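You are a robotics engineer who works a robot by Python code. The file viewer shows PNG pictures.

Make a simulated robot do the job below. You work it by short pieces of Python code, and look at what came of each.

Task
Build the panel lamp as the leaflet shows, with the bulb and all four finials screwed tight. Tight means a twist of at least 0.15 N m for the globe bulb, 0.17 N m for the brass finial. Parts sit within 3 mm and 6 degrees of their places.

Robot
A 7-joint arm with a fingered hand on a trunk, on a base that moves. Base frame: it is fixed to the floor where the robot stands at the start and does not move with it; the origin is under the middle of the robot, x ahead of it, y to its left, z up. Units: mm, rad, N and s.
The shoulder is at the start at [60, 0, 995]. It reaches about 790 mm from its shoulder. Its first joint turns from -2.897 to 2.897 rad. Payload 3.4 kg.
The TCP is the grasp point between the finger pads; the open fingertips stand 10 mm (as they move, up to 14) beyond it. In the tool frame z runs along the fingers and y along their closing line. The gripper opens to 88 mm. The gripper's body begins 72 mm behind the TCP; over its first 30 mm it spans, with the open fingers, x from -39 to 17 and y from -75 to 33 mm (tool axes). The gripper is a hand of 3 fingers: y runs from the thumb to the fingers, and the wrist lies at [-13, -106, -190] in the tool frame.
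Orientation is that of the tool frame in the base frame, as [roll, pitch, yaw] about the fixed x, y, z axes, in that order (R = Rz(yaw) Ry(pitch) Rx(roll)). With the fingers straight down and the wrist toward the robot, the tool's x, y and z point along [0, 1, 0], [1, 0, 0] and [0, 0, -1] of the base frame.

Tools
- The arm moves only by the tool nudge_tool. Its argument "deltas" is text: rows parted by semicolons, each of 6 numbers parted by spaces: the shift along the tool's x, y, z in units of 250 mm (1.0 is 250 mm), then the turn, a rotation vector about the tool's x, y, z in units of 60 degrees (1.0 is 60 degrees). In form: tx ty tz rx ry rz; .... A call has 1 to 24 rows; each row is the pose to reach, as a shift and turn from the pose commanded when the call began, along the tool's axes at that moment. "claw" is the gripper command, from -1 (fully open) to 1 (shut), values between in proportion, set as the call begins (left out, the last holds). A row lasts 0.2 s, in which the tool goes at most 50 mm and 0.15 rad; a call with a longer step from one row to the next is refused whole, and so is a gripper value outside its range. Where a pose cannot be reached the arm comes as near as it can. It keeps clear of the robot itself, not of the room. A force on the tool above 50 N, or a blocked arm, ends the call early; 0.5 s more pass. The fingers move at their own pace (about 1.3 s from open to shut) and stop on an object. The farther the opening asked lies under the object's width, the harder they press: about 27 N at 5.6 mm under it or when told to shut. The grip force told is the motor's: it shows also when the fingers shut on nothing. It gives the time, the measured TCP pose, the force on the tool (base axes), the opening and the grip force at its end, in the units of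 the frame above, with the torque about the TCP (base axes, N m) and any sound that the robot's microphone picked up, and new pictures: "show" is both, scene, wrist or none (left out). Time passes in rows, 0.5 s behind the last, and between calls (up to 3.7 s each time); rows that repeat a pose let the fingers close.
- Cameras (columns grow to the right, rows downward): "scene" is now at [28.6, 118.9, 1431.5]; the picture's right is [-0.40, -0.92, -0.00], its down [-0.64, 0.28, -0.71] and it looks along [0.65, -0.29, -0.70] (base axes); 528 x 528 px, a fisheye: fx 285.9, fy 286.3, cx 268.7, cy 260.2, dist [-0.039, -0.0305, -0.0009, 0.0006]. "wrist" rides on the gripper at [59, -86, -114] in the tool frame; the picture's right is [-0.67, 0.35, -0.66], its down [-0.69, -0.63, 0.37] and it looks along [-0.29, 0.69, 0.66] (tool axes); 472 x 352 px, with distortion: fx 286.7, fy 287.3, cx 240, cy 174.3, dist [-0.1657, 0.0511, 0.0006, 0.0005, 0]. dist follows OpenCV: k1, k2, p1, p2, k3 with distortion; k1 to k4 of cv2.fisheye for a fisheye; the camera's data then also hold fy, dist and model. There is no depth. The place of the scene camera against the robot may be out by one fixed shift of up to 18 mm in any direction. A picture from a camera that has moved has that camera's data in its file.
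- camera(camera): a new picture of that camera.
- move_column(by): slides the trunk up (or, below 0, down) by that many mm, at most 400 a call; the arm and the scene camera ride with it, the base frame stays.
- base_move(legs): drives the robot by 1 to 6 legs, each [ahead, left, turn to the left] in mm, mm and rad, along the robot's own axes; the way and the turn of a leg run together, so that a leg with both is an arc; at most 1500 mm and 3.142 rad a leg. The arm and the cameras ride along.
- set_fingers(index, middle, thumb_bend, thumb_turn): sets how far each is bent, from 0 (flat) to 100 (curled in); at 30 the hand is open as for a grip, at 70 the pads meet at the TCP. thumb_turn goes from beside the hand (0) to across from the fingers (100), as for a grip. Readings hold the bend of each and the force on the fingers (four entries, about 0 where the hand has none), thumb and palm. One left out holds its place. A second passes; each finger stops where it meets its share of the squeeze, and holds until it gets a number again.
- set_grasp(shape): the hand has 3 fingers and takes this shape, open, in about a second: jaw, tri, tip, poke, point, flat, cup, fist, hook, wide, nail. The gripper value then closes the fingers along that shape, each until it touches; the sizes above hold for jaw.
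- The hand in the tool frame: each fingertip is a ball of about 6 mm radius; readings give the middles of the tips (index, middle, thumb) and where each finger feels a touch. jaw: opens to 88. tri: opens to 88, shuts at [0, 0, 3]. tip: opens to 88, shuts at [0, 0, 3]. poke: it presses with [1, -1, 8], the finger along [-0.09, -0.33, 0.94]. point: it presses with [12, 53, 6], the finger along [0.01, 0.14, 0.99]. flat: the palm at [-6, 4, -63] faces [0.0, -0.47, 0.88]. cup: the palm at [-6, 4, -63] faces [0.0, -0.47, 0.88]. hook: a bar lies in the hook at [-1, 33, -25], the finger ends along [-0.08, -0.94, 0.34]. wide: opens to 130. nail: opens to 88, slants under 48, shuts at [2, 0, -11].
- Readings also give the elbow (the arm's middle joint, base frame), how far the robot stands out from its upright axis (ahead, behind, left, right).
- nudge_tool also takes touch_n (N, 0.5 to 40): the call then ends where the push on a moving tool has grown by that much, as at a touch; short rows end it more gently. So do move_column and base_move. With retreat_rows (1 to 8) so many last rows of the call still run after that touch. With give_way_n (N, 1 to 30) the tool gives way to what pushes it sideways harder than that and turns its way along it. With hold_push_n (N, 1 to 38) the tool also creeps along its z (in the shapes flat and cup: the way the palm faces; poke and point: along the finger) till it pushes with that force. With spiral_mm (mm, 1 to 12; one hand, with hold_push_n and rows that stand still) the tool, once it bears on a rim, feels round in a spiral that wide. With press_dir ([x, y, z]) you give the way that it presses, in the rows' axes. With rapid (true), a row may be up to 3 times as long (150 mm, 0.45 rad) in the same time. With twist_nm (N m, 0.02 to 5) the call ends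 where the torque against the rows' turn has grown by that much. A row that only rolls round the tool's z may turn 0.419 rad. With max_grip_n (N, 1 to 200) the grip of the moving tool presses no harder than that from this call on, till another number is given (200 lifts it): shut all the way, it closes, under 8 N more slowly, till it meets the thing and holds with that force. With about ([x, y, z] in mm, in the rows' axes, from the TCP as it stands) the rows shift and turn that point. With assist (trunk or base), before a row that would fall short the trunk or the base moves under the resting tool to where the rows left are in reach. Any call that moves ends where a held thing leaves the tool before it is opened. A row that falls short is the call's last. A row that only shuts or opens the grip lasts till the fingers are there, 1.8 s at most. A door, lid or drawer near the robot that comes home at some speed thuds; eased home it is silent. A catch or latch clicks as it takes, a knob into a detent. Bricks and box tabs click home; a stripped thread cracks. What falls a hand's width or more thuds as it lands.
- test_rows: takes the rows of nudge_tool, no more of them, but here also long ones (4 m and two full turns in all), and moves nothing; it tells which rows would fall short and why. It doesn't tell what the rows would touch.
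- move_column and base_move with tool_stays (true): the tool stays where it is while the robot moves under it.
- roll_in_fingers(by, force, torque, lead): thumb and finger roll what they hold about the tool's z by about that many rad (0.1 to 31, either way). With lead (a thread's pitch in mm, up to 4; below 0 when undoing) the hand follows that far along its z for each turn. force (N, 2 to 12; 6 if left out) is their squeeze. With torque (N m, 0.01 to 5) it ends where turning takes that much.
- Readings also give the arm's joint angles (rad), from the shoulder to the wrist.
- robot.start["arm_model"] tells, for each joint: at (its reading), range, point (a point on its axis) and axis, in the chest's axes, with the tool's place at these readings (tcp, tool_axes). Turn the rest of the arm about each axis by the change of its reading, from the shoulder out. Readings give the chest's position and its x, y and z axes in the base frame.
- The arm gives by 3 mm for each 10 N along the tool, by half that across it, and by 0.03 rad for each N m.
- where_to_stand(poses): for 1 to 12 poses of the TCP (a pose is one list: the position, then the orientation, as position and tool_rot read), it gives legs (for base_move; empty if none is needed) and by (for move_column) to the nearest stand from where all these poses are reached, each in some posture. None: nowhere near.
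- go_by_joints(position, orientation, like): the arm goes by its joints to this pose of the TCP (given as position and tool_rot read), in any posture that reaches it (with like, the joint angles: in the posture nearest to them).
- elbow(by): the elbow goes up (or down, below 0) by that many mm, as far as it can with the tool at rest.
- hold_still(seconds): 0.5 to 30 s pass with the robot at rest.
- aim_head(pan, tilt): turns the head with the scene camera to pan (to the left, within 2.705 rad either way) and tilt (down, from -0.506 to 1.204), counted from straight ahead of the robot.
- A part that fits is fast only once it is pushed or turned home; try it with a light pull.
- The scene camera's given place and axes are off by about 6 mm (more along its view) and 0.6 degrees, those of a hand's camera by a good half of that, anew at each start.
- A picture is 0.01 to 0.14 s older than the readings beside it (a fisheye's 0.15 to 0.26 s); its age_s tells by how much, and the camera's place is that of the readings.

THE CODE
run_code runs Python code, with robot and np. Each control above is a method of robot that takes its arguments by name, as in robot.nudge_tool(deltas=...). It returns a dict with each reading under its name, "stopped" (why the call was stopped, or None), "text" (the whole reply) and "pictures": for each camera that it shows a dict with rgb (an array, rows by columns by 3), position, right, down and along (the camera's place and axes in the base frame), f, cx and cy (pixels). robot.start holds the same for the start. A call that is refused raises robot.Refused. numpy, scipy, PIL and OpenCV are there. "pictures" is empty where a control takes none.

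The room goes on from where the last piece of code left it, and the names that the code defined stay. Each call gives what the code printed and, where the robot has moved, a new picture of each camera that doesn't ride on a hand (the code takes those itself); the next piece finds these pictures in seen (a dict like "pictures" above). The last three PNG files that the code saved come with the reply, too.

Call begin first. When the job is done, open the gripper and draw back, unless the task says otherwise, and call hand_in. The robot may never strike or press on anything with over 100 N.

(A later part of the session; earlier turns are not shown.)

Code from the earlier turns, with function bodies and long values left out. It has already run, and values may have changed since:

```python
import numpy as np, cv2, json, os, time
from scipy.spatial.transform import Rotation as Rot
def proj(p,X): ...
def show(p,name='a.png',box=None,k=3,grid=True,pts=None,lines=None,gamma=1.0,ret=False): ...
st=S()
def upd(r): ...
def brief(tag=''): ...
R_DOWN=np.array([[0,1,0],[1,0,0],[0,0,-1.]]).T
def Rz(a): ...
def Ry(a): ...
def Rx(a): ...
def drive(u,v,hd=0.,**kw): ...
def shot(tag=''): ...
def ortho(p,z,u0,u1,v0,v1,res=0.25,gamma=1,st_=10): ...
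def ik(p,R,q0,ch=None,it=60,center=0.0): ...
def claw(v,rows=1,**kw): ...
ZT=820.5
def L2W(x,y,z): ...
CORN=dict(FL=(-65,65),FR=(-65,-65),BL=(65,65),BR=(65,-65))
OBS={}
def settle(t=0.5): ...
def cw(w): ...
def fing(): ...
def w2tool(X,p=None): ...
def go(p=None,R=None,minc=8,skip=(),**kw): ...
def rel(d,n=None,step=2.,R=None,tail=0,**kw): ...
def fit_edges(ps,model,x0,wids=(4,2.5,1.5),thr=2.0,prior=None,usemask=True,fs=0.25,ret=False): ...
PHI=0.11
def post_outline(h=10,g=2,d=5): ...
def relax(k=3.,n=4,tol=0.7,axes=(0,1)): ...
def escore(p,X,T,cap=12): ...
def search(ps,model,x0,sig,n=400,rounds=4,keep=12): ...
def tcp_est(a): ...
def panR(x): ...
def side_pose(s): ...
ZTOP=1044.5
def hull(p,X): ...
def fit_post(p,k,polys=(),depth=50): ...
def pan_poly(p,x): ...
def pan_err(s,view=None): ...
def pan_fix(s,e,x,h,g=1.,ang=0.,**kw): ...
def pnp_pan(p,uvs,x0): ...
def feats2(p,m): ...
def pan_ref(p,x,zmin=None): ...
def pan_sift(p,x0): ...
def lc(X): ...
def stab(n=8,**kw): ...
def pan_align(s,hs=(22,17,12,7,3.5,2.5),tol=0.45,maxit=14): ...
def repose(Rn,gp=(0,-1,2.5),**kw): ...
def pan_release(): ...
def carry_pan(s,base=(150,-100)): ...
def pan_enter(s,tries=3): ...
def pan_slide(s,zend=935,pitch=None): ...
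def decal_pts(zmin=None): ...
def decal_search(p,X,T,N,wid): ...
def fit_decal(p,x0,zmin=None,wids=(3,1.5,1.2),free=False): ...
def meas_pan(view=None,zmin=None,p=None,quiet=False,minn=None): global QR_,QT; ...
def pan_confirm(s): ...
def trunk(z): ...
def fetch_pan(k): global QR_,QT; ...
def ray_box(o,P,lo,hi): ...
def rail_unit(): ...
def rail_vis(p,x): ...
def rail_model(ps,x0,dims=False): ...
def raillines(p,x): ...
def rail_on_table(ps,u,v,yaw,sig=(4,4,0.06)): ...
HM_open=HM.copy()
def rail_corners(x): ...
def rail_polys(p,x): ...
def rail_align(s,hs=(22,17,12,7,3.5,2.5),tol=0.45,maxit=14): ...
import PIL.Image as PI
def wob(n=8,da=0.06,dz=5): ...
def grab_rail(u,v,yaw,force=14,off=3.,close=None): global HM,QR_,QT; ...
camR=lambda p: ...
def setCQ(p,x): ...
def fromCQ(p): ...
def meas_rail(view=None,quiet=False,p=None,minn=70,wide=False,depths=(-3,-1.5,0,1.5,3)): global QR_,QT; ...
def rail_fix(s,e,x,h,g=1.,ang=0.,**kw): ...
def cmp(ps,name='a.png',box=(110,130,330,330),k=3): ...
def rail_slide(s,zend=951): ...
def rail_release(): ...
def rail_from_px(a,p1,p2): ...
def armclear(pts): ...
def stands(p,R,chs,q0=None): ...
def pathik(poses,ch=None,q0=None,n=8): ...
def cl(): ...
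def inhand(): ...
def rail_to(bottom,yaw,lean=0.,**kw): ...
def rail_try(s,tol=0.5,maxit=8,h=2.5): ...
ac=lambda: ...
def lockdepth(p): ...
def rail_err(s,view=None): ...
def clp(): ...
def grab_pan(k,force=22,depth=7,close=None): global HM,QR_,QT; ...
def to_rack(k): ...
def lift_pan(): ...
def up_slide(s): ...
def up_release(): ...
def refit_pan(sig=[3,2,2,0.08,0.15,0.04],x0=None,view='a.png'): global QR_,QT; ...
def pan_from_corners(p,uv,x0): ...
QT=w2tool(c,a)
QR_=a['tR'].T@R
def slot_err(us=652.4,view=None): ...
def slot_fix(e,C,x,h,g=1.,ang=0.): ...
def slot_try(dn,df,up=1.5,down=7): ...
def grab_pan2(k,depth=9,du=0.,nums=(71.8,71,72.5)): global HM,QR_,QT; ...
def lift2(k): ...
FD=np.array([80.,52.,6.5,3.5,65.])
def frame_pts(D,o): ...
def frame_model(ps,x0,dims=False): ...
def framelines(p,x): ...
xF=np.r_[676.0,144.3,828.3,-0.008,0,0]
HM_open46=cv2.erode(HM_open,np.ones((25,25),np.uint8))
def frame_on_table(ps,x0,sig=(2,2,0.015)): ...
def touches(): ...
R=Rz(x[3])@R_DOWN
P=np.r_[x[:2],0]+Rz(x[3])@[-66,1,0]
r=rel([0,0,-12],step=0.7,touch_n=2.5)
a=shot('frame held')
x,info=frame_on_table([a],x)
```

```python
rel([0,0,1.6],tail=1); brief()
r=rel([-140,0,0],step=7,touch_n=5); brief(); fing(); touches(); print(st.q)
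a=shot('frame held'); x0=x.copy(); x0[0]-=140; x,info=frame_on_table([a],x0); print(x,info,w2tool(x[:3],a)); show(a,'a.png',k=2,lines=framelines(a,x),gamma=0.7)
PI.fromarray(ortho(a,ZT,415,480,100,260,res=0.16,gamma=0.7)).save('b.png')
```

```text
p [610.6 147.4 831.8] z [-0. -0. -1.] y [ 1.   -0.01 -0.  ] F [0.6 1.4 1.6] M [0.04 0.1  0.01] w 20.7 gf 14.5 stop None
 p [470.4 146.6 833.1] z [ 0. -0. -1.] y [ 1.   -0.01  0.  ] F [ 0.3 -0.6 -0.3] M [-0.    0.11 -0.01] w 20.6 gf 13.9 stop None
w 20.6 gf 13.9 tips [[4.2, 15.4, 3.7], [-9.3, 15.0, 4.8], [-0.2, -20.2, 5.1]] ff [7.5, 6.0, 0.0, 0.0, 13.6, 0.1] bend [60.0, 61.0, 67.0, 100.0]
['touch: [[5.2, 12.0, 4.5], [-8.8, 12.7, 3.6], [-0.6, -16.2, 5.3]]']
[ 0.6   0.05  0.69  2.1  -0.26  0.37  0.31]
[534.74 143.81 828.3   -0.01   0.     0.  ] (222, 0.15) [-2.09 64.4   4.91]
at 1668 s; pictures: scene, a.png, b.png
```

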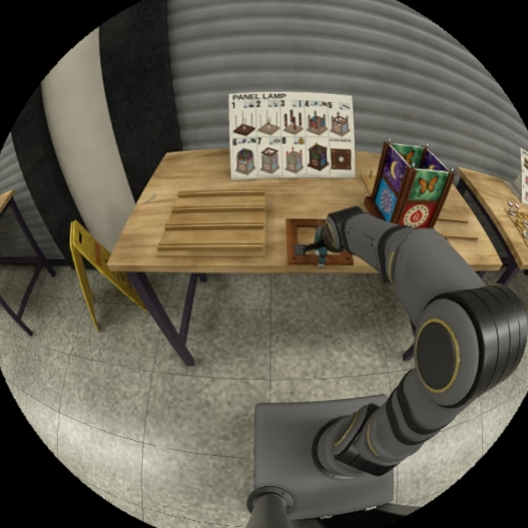

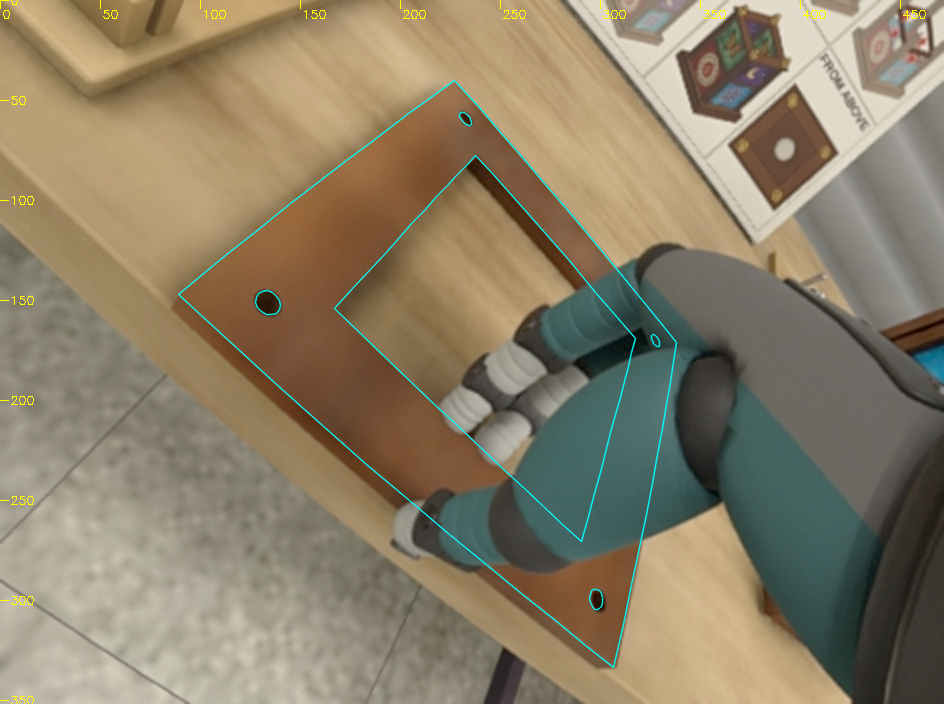

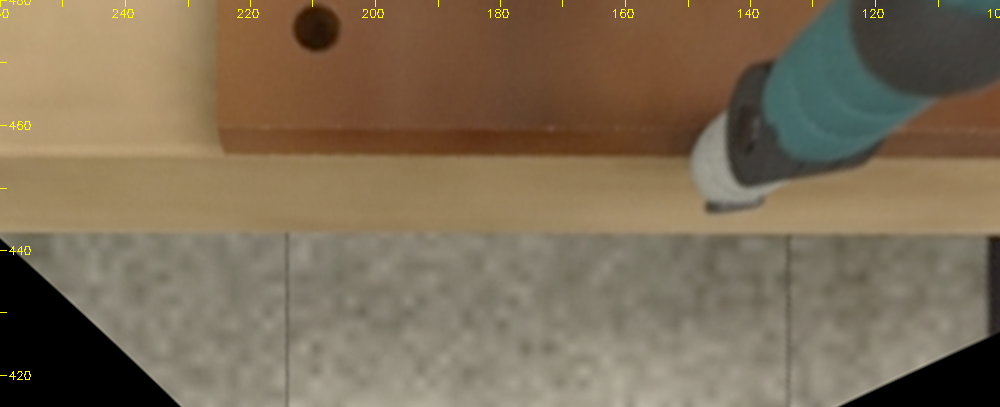

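```python
r=rel([-46,0,-0.5],step=4,touch_n=5); brief(); fing(); touches(); print(st.q)
upd(robot.set_fingers(index=53,middle=53,thumb_bend=53)); fing(); touches(); brief(); HM=HM_open46
a=shot('frame'); x0=x.copy(); x0[0]-=46; x,info=frame_on_table([a],x0); print(x,info,w2tool(x[:3],a)); show(a,'a.png',k=2,lines=framelines(a,x),gamma=0.7)
```

```text
p [423.4 146.8 831.2] z [ 0. -0. -1.] y [ 1.   -0.01  0.  ] F [-0.2 -0.6 -0.6] M [-0.02  0.04  0.  ] w 20.6 gf 14.2 stop None
w 20.6 gf 14.2 tips [[4.2, 15.4, 3.7], [-9.3, 15.0, 4.8], [-0.2, -20.2, 5.1]] ff [7.7, 6.3, 0.0, 0.1, 13.8, 0.0] bend [60.0, 61.0, 67.0, 100.0]
['touch: [[4.6, 12.3, 4.1], [-8.9, 11.8, 4.1], [-1.3, -16.4, 4.6]]']
[ 0.55 -0.17  0.61  2.29  0.08  0.35  0.04]
w 35.8 gf 0.1 tips [[5.3, 24.2, 3.0], [-9.0, 25.2, 2.9], [-3.1, -25.4, 2.0]] ff [0.0, 0.0, 0.1, 0.0, 0.0, 0.0] bend [53.0, 53.0, 53.0, 100.0]
[]
 p [423.3 146.8 831.3] z [ 0. -0. -1.] y [ 1.   -0.01  0.  ] F [-0.2  0.5  0. ] M [ 0.    0.   -0.01] w 35.8 gf 0.1 stop None
[485.83 143.92 828.3    0.     0.     0.  ] (195, 0.29) [-2.22 62.59  3.11]
at 1672 s; pictures: scene, a.png
```

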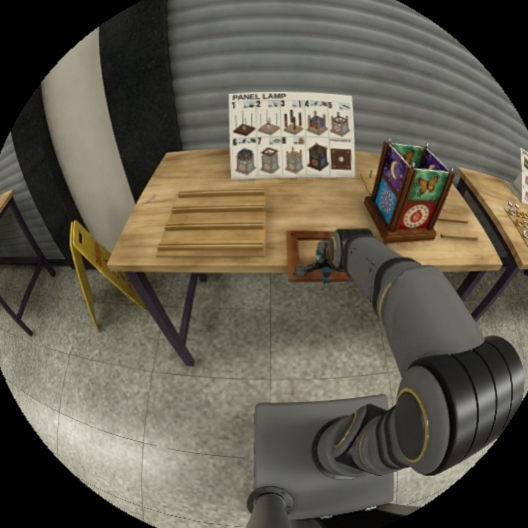

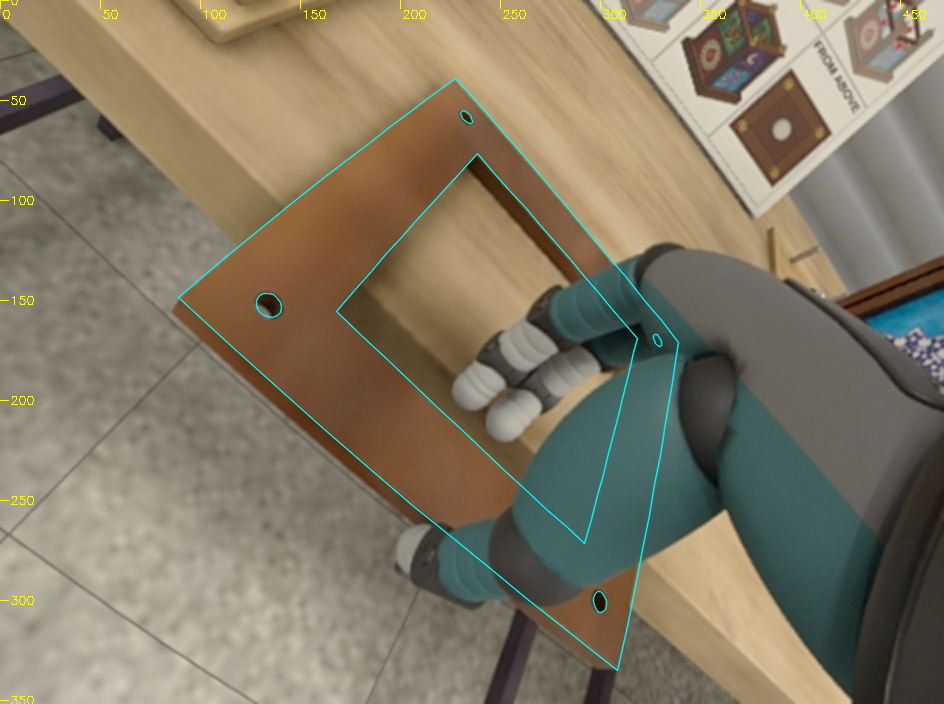

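```python
rel([-2.5,-1.2,-4.0],step=1,tail=1,touch_n=2); brief()
upd(robot.set_fingers(index=55.5,middle=55.5,thumb_bend=55.5)); fing()
upd(robot.set_fingers(index=63,middle=62.5,thumb_bend=63)); fing(); touches(); brief(); HM=HM_open
FQ=[None]
def meas_frame(view=None,p=None,x0=None,quiet=False,sig=(1,1,0.7,0.02,0.012,0.012)):
    global QT,QR_
    p=shot('frame held') if p is None else p; x0=fromCQ(p) if x0 is None else x0; m=frame_model([p],x0)
    x,info,E=fit_edges([p],m,x0,wids=(2.2,1.5,1.2),ret=True,prior=[2,2,2,.05,.05,.05],thr=1.3); sc=escore(p,*m(x,p),cap=8)
    y,s_=search([p],m,x0,sig,n=500); x2,i2,E2=fit_edges([p],m,y,wids=(2,1.2),ret=True,prior=[2,2,2,.05,.05,.05],thr=1.3); s2=escore(p,*m(x2,p),cap=8)
    if s2>sc*1.02: x,info,E,sc=x2,i2,E2,s2
    good=info[0]>130 and info[1]<0.3
    if view or not good: show(p,view or 'a.png',box=(60,20,350,352),k=3.3,gamma=0.6,pts=E[0][1][E[0][3]],lines=framelines(p,x))
    if not good: raise RuntimeError('frame fit lost %s'%(info,))
    c,R=panR(x); QT=w2tool(c,p); QR_=p['tR'].T@R; setCQ(p,x); bar=p['tR'].T@(c+R@[-66,0,0]-tcp_est(p)); ih=Rot.from_matrix(R_DOWN@QR_).as_euler('ZYX')
    if not quiet: print('frame',c,'yaw %.3f pitch %.3f roll %.3f'%tuple(x[3:]),'| bar top in tool',bar,'in-hand %.3f %.3f %.3f'%tuple(ih),info,'%.2f'%sc)
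    return p,x
p,x=meas_frame('a.png',x0=x)
```

```text
p [421.1 145.6 826.9] z [ 0. -0. -1.] y [ 1.   -0.01  0.  ] F [-0.5  0.5  0.5] M [-0.01 -0.    0.  ] w 35.7 gf 0.1 stop None
w 31.9 gf 0.1 tips [[4.6, 21.9, 2.8], [-8.5, 22.7, 3.3], [-2.3, -22.5, 2.2]] ff [0.0, 0.0, 0.0, 0.1, 0.1, 0.0] bend [55.0, 55.0, 55.0, 100.0]
w 20.9 gf 16.0 tips [[5.7, 17.0, 3.9], [-8.8, 15.4, 4.9], [0.1, -19.7, 3.8]] ff [6.6, 9.2, 0.1, 0.1, 15.8, 0.0] bend [59.0, 60.0, 62.0, 100.0]
['touch: [[5.1, 13.6, 4.3], [-9.1, 13.9, 3.4], [-0.5, -14.6, 4.3]]']
 p [421.  145.7 827.2] z [ 0. -0. -1.] y [ 1.   -0.01  0.  ] F [ 0.7 -0.1  1.3] M [-0.01 -0.03  0.03] w 20.9 gf 16.0 stop None
frame [486.44 142.7  827.38] yaw -0.040 pitch -0.006 roll 0.001 | bar top in tool [ 0.02 -0.75  0.51] in-hand -0.031 -0.004 0.005 (185, 0.14) 5.89
at 1676 s; pictures: scene, a.png
```

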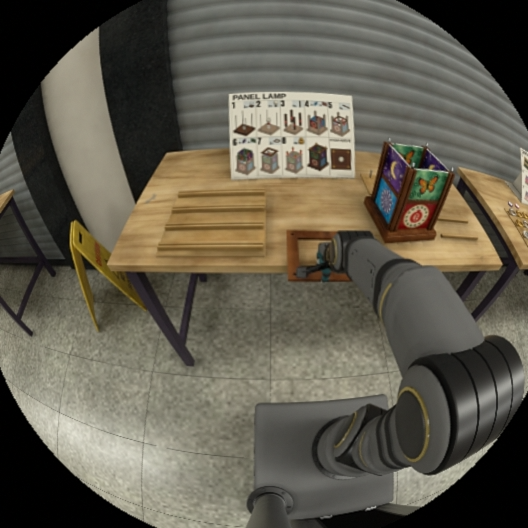

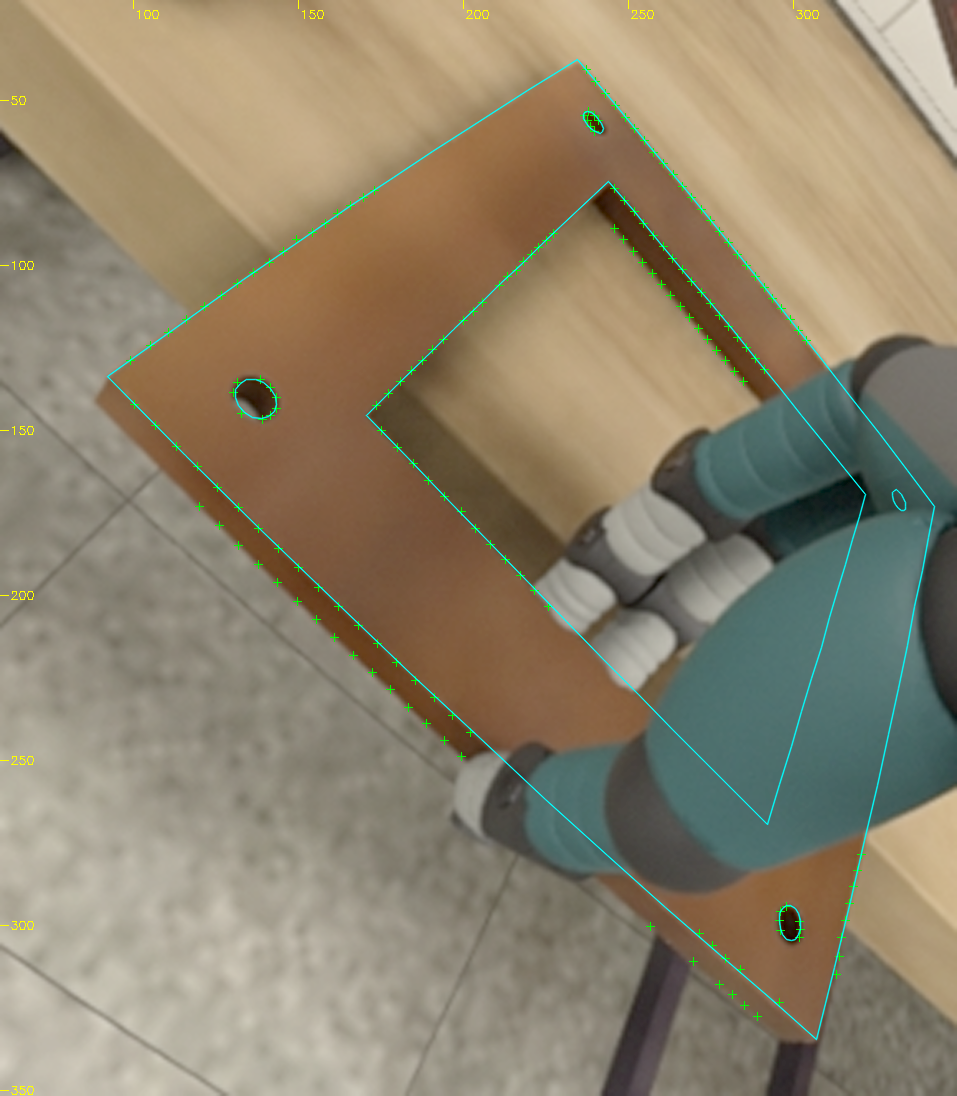

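```python
rel([0,0,10],step=1.5); brief(); fing(); touches(); p,x=meas_frame(sig=(1,1,1,0.03,0.03,0.015))
rel([0,0,10],step=2); p,x=meas_frame(sig=(1,1,1,0.03,0.03,0.015))
rel([80,0,0],step=6); p,x=meas_frame(); fing(); touches()
for i in range(3):
    upd(robot.hold_still(seconds=4)); p,x=meas_frame('a.png' if i==2 else None)
fing(); touches(); print(st.F,st.M)
```

```text
p [420.9 145.4 837. ] z [-0. -0. -1.] y [ 1.   -0.01 -0.  ] F [-0.1 -0.7 -0.3] M [-0.01  0.03  0.  ] w 20.9 gf 16.5 stop None
w 20.9 gf 16.5 tips [[6.1, 18.6, 5.0], [-8.8, 15.4, 4.9], [3.0, -18.2, 4.3]] ff [7.9, 8.4, 0.0, 0.1, 16.2, 0.0] bend [58.0, 61.0, 64.0, 99.0]
['touch: [[5.1, 14.0, 5.3], [-7.7, 12.1, 4.9], [3.1, -14.1, 3.5]]']
frame [486.66 142.93 834.69] yaw -0.170 pitch 0.012 roll -0.022 | bar top in tool [8.44 0.78 1.15] in-hand -0.159 0.012 -0.020 (141, 0.14) 3.41
frame [486.67 142.48 843.72] yaw -0.173 pitch 0.009 roll -0.023 | bar top in tool [8.52 1.42 1.75] in-hand -0.162 0.009 -0.021 (144, 0.16) 3.39
frame [564.54 139.29 845.34] yaw -0.182 pitch 0.026 roll -0.036 | bar top in tool [ 5.54 -1.43 -1.06] in-hand -0.172 0.025 -0.034 (151, 0.14) 3.82
w 20.9 gf 16.6 tips [[6.1, 18.6, 5.0], [-8.8, 15.4, 4.9], [3.0, -18.2, 4.3]] ff [7.9, 8.2, 0.2, 0.1, 16.2, 0.0] bend [58.0, 61.0, 64.0, 99.0]
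['touch: [[5.4, 14.7, 4.4], [-7.9, 12.0, 4.0], [2.7, -13.6, 3.8]]']
frame [565.8  136.15 843.99] yaw -0.172 pitch 0.016 roll -0.022 | bar top in tool [ 1.76 -0.45  1.17] in-hand -0.162 0.017 -0.020 (235, 0.1) 5.80
frame [565.79 136.13 843.99] yaw -0.172 pitch 0.016 roll -0.022 | bar top in tool [ 1.73 -0.46  1.16] in-hand -0.162 0.017 -0.020 (235, 0.1) 5.87
frame [565.83 136.16 843.97] yaw -0.172 pitch 0.016 roll -0.023 | bar top in tool [ 1.79 -0.42  1.2 ] in-hand -0.162 0.017 -0.021 (236, 0.1) 5.85
w 20.9 gf 16.7 tips [[6.1, 18.6, 5.0], [-8.8, 15.4, 4.9], [3.0, -18.2, 4.3]] ff [7.8, 8.4, 0.0, 0.1, 16.2, 0.1] bend [58.0, 61.0, 64.0, 99.0]
['touch: [[5.4, 15.4, 4.4], [-7.8, 12.5, 4.5], [3.3, -14.1, 4.3]]']
[ 0.11  0.26 -1.5 ] [0.01 0.02 0.  ]
at 1694 s; pictures: scene, a.png
```

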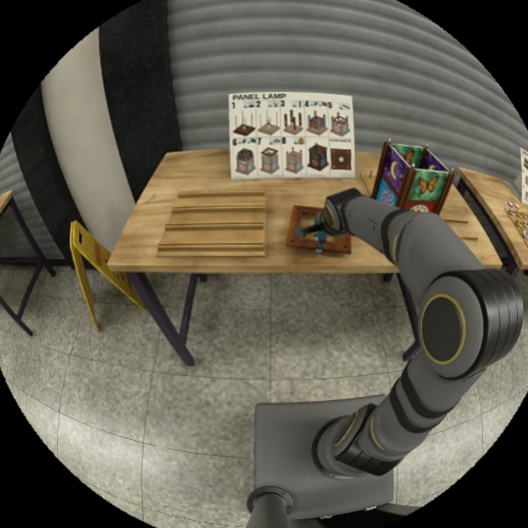

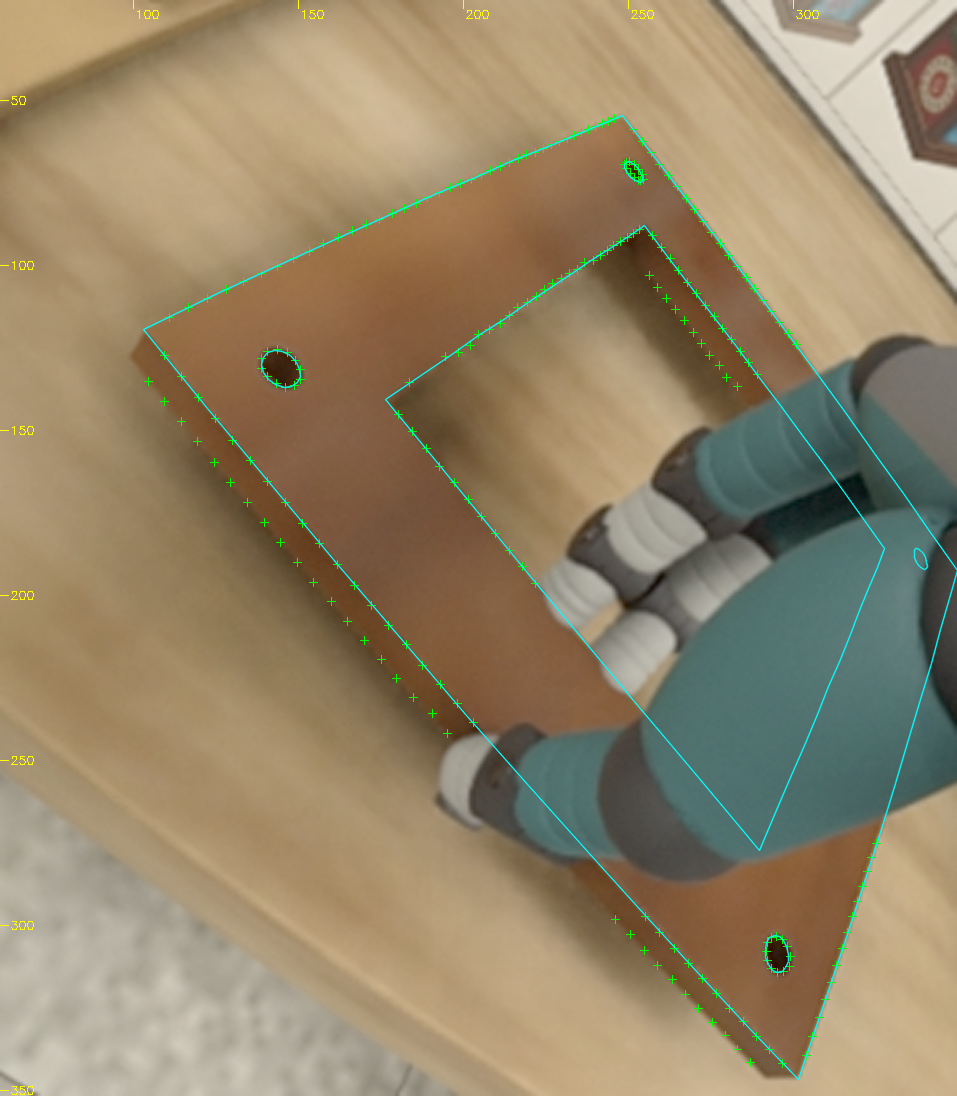

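```python
def frame_to(c,yaw,pitch=0.,**kw):
    R=Rz(yaw)@Ry(pitch)@QR_.T; return go(np.array(c,float)-R@QT,R,**kw)
frame_to([590,150,960],0,step=10,astep=0.04,quiet=True); meas_frame()
upd(robot.move_column(by=100,touch_n=10)); meas_frame()
frame_to([600,130,1115],0.05,step=10,astep=0.04,quiet=True); meas_frame(); fing(); print(st.q)
drive(130,105,tool_stays=True) if False else None
r=drive(-10,-110,touch_n=10); meas_frame('a.png'); brief(); fing(); touches(); print(st.q)
```

```text
frame [590.02 149.62 960.56] yaw -0.006 pitch 0.010 roll 0.002 | bar top in tool [ 2.04 -0.35  0.77] in-hand -0.169 0.022 -0.023 (233, 0.19) 6.87
frame [ 589.76  148.82 1060.18] yaw -0.007 pitch 0.011 roll 0.001 | bar top in tool [ 2.1  -0.23  0.9 ] in-hand -0.170 0.023 -0.024 (231, 0.18) 6.73
frame [ 599.99  129.63 1115.35] yaw 0.047 pitch -0.002 roll -0.003 | bar top in tool [ 2.07 -0.28  1.05] in-hand -0.172 0.026 -0.025 (231, 0.15) 6.66
w 20.9 gf 16.4 tips [[6.1, 18.6, 5.0], [-8.4, 15.5, 4.0], [4.0, -18.0, 3.7]] ff [7.9, 8.3, 0.1, 0.0, 16.3, 0.1] bend [58.0, 61.0, 64.0, 99.0]
[ 0.74  0.25  0.84  1.33 -0.07  0.98 -0.17]
base [  -7.44 -107.92    0.01] None
frame [ 608.36  -83.21 1115.23] yaw 0.043 pitch -0.003 roll -0.002 | bar top in tool [ 1.89 -0.18  1.08] in-hand -0.173 0.025 -0.024 (222, 0.18) 6.50
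 p [ 543.2  -87.4 1116.5] z [ 0.03  0.02 -1.  ] y [0.98 0.21 0.03] F [-0.3  0.6 -1. ] M [0.01 0.05 0.  ] w 20.9 gf 16.5 stop None
w 20.9 gf 16.5 tips [[6.1, 18.6, 5.0], [-8.4, 15.5, 4.0], [4.0, -18.0, 3.7]] ff [7.9, 8.3, 0.0, 0.1, 16.2, 0.0] bend [58.0, 61.0, 64.0, 99.0]
['touch: [[5.2, 14.7, 3.3], [-8.4, 11.6, 4.5], [2.8, -13.5, 4.0]]']
[ 0.73  0.25  0.84  1.32 -0.07  0.98 -0.16]
at 1710 s; pictures: scene, a.png
```

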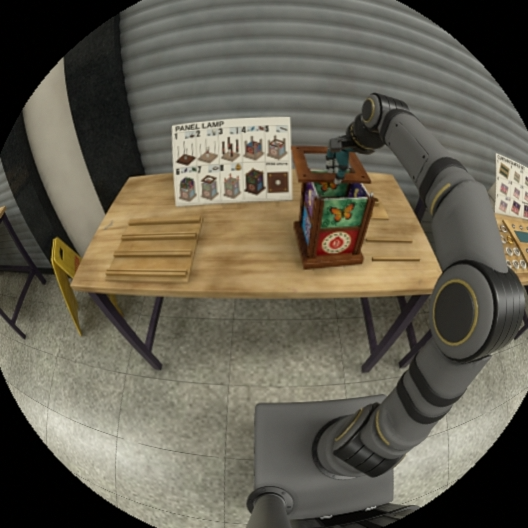

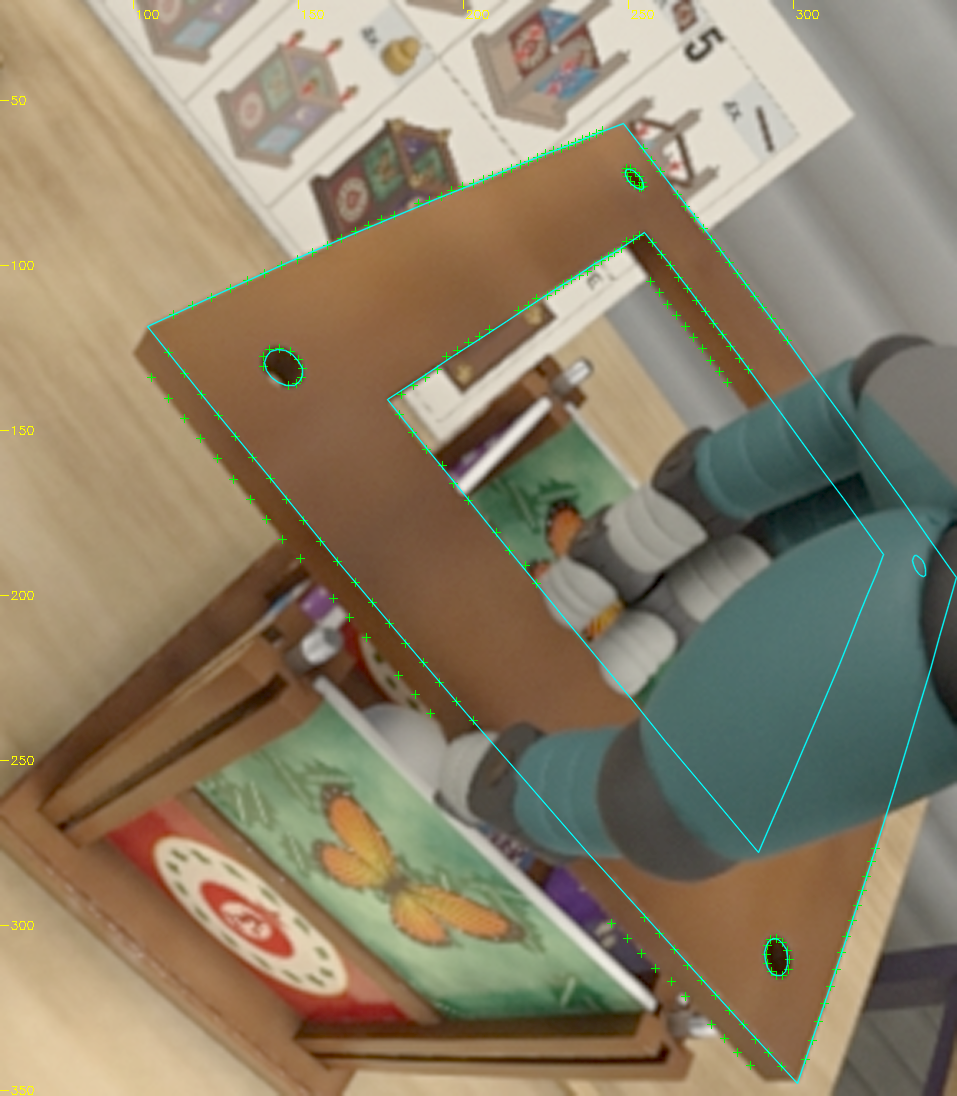

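```python
ZROD=1058.5
def frame_polys(p,x):
    c,R=panR(x); t=FD[2]; out=[]
    for (x0_,x1_,y0_,y1_) in ((-80,-52,-80,80),(-80,80,52,80),(-80,80,-80,-52),(52,80,-80,80)):
        P=np.array([(a_,b_,z) for a_ in np.linspace(x0_,x1_,6) for b_ in np.linspace(y0_,y1_,6) for z in (0,-t)]); out.append((hull(p,P@R.T+c),2.0))
    return out
def frame_err(view=None):
    p,x=meas_frame(quiet=True); c,R=panR(x); polys=frame_polys(p,x); G={}; pts=[]; L=framelines(p,x); inf=[]
    for k in ('FL','FR'):
        xp,info,uv=fit_post(p,k,polys,depth=70); G[k]=xp[:2]; pts.append(uv); inf.append((info,(xp[:2]-L2W(*CORN[k],0)[:2]).round(1)))
        L.append(proj(p,np.r_[post_outline(10,2,4.5),post_outline(10,2,4.5)[:1]]@Rz(xp[2]).T+[xp[0],xp[1],ZTOP]))
    d=G['FL']-G['FR']; yw=np.arctan2(d[1],d[0])-np.pi/2; yw2=0.5*yw+0.5*PHI; mid=(G['FL']+G['FR'])/2; E={}
    for k,(a_,b_) in CORN.items():
        rod=np.r_[mid,ZROD]+Rz(yw2)@[a_+65,b_,0]; E[k]=Rz(-PHI)@(c+R@[a_,b_,-FD[2]]-rod)
    print(' '.join('%s %.1f %.1f %.1f |'%(k,*v) for k,v in E.items()),'yaw %.4f pitch %.3f roll %.3f len %.1f lampyaw %.4f'%(x[3],x[4],x[5],np.linalg.norm(d),yw),inf)
    if view: show(p,view,box=(40,20,350,352),k=3.4,gamma=0.6,pts=np.concatenate(pts),lines=L)
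    return np.array([E[k] for k in CORN]),x,yw2
print(CORN)
frame_to(L2W(0,0,1092),PHI,step=6,astep=0.03,quiet=True); settle(); E,x,yw=frame_err('a.png')
```

```text
{'FL': (-65, 65), 'FR': (-65, -65), 'BL': (65, 65), 'BR': (65, -65)}
FL -1.0 1.7 26.2 | FR -0.9 1.7 26.4 | BL -1.0 1.7 25.4 | BR -0.9 1.7 25.7 | yaw 0.1136 pitch 0.005 roll -0.002 len 130.5 lampyaw 0.1170 [((145, 0.17), array([ 0. , -0.4])), ((139, 0.17), array([ 1. , -0.8]))]
at 1713 s; pictures: scene, a.png
```

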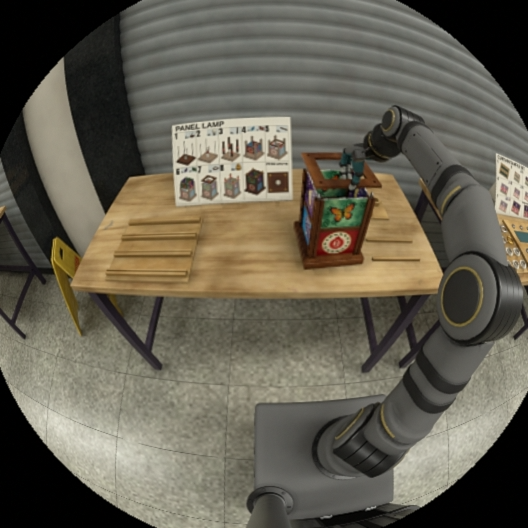

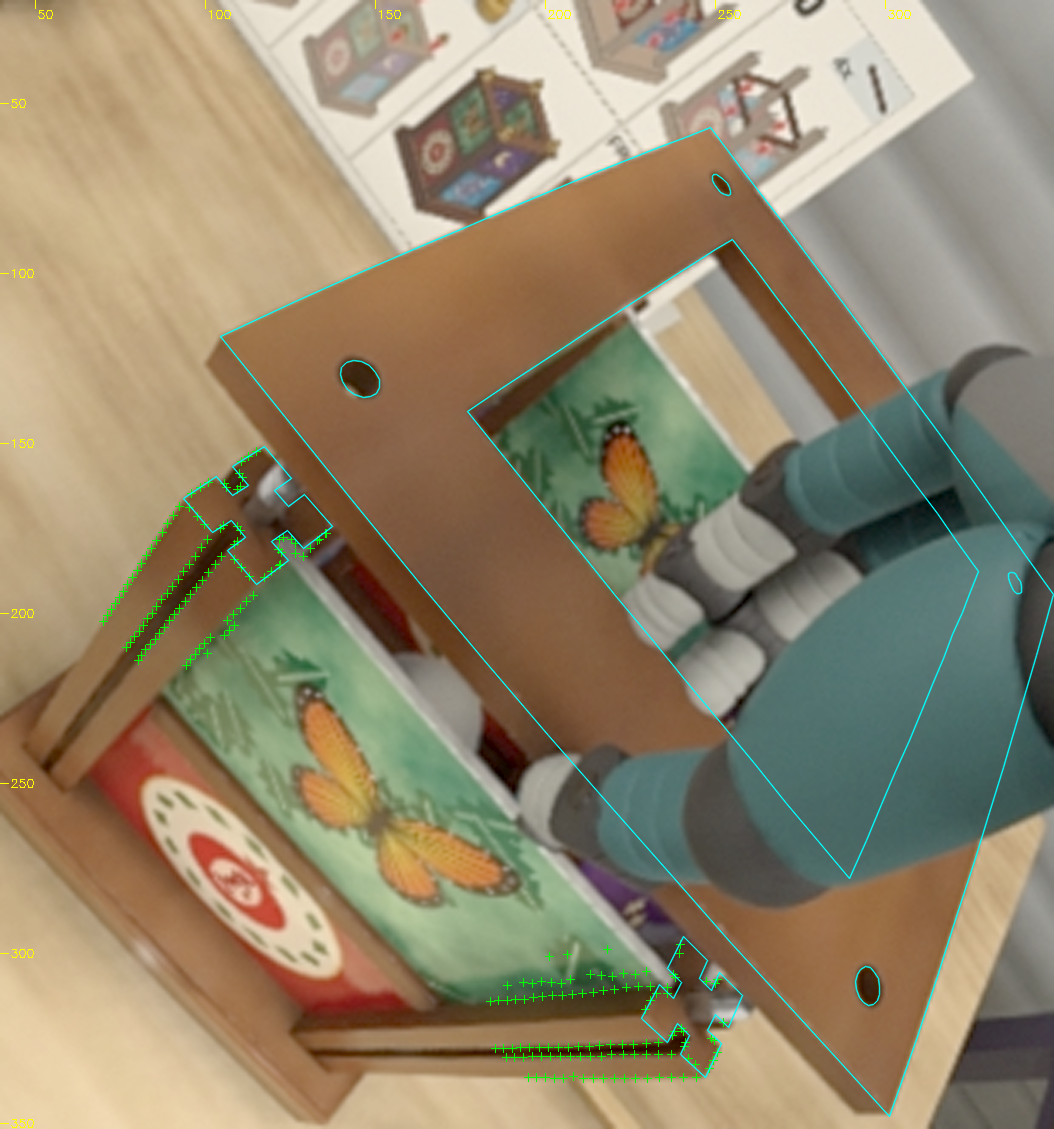

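```python
def frame_fix(E,x,yw,h,g=1.,ang=1.):
    c,R=panR(x); Rn=Rz(x[3]+(yw-x[3])*g)@Ry(x[4]*(1-ang))@Rx(x[5]*(1-ang)); dR=Rn@R.T; e=E.mean(0)
    cn=c+Rz(PHI)@[-e[0]*g,-e[1]*g,h-e[2]]
    return rel(cn+dR@(st.p-c)-st.p,R=dR@st.R,step=3,tail=2)
for i,h in enumerate((14,8,4,3,3,3,3,3)):
    frame_fix(E,x,yw,h,1. if i<2 else 0.75,0.8 if i<2 else 0.5); E,x,yw=frame_err()
    if i>=2 and np.linalg.norm(E[:,:2],axis=1).max()<0.7: break
E,x,yw=frame_err('a.png'); brief()
```

```text
FL 0.1 -0.2 14.9 | FR -0.0 -0.2 14.1 | BL 0.1 -0.3 15.4 | BR -0.0 -0.3 14.6 | yaw 0.1119 pitch -0.004 roll 0.006 len 130.6 lampyaw 0.1157 [((120, 0.19), array([0.4, 0.2])), ((123, 0.16), array([ 1.2, -0.3]))]
FL 0.4 -0.0 7.1 | FR 0.6 -0.0 7.5 | BL 0.4 0.2 7.2 | BR 0.6 0.2 7.7 | yaw 0.1117 pitch -0.001 roll -0.004 len 130.3 lampyaw 0.1104 [((117, 0.15), array([ 1.4, -0.2])), ((119, 0.19), array([ 1.5, -0.5]))]
FL -0.7 -0.1 3.4 | FR -0.4 -0.1 3.9 | BL -0.7 0.1 3.5 | BR -0.4 0.1 4.0 | yaw 0.1121 pitch -0.001 roll -0.004 len 130.4 lampyaw 0.1107 [((110, 0.21), array([ 1.1, -0.5])), ((105, 0.15), array([ 1.3, -0.9]))]
FL -0.6 -0.1 3.4 | FR -0.4 -0.1 3.9 | BL -0.6 0.0 3.5 | BR -0.4 0.0 4.0 | yaw 0.1119 pitch -0.001 roll -0.004 len 130.3 lampyaw 0.1113 [((112, 0.25), array([ 1. , -0.6])), ((108, 0.17), array([ 1.2, -0.8]))]
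 p [ 559.4 -127.2 1071.4] z [ 0.03  0.02 -1.  ] y [0.96 0.28 0.03] F [-1.4 -0.2 -0.7] M [-0.    0.05  0.  ] w 20.9 gf 16.0 stop None
at 1716 s; pictures: scene, a.png
```

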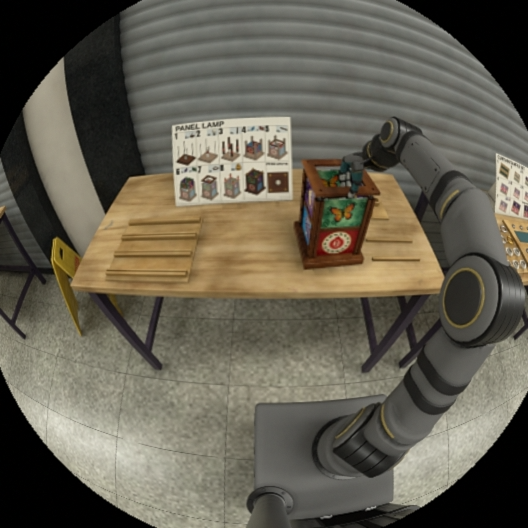

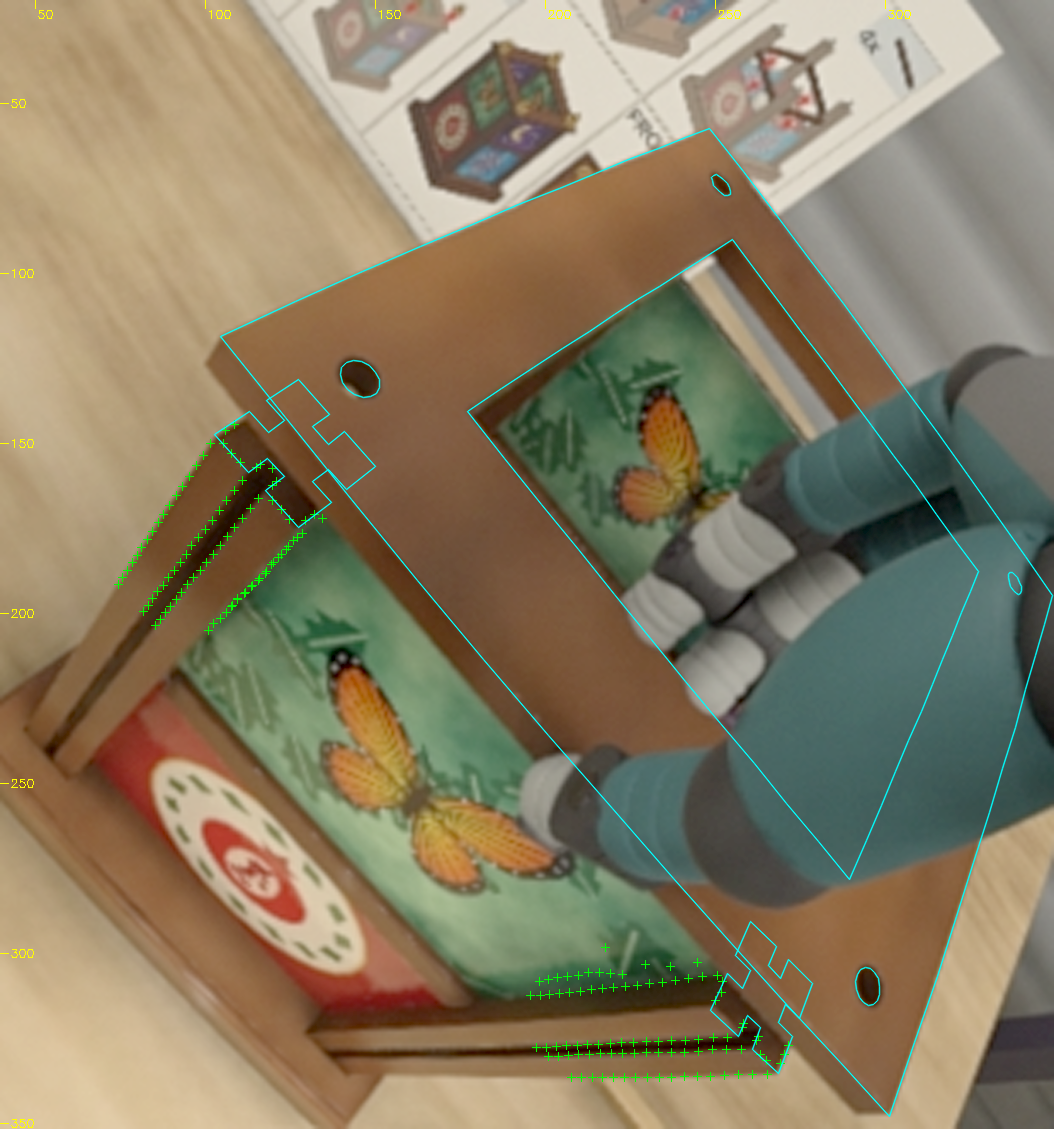

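```python
r=rel([0.4,0.05,-8.5],step=0.7,touch_n=2); brief(); fing()
E,x,yw=frame_err('a.png')
```

```text
p [ 560.7 -126.8 1062.7] z [ 0.03  0.02 -1.  ] y [0.96 0.28 0.03] F [ 1.3  0.1 -1.6] M [-0.01  0.06  0.03] w 20.9 gf 16.1 stop None
w 20.9 gf 16.1 tips [[6.1, 18.6, 5.0], [-8.4, 15.5, 4.0], [4.0, -18.0, 3.7]] ff [7.8, 8.3, 0.0, 0.1, 16.2, 0.0] bend [58.0, 61.0, 64.0, 99.0]
FL -0.8 -0.6 -4.8 | FR -0.2 -0.6 -4.3 | BL -0.8 0.1 -4.8 | BR -0.2 0.1 -4.2 | yaw 0.1128 pitch -0.001 roll -0.004 len 130.6 lampyaw 0.1052 [((82, 0.08), array([2.6, 0.4])), ((94, 0.15), array([ 2. , -0.3]))]
at 1719 s; pictures: scene, a.png
```

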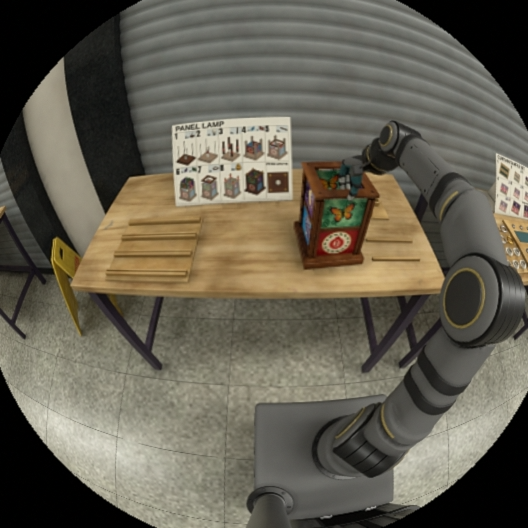

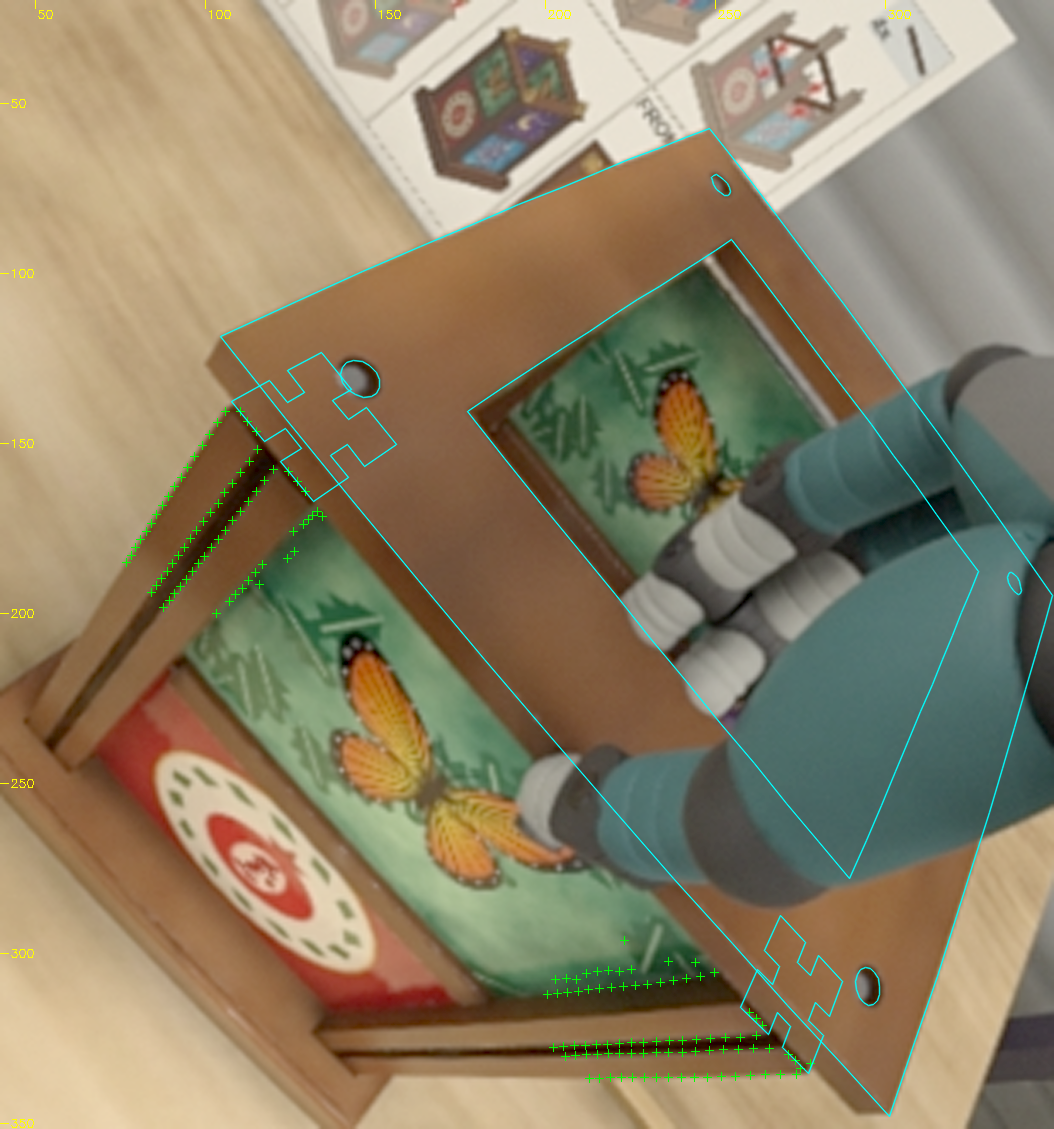

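```python
relax(k=3,tol=0.8)
r=rel([0,0,-14],step=0.8,touch_n=3.5); brief(); fing()
p,x=meas_frame('a.png')
```

```text
relaxed [-0.36  0.01 -0.83] [ 560.76 -126.85 1062.6 ]
 p [ 559.1 -126.3 1054.6] z [ 0.03  0.02 -1.  ] y [0.96 0.28 0.03] F [0.8 0.1 0.8] M [-0.    0.06 -0.01] w 20.9 gf 16.4 stop stopped in row 16: the force on the tool changed by as much as was asked; the commanded pose now lies on the row's line, as far along as the tool got
w 20.9 gf 16.4 tips [[6.1, 18.6, 5.0], [-8.4, 15.5, 4.0], [4.0, -18.0, 3.7]] ff [7.8, 8.8, 0.1, 0.1, 16.5, 0.0] bend [58.0, 61.0, 64.0, 99.0]
frame [ 624.33 -117.29 1053.36] yaw 0.111 pitch 0.002 roll 0.005 | bar top in tool [ 2.09 -0.22  0.81] in-hand -0.174 0.029 -0.014 (206, 0.12) 6.11
at 1723 s; pictures: scene, a.png
```

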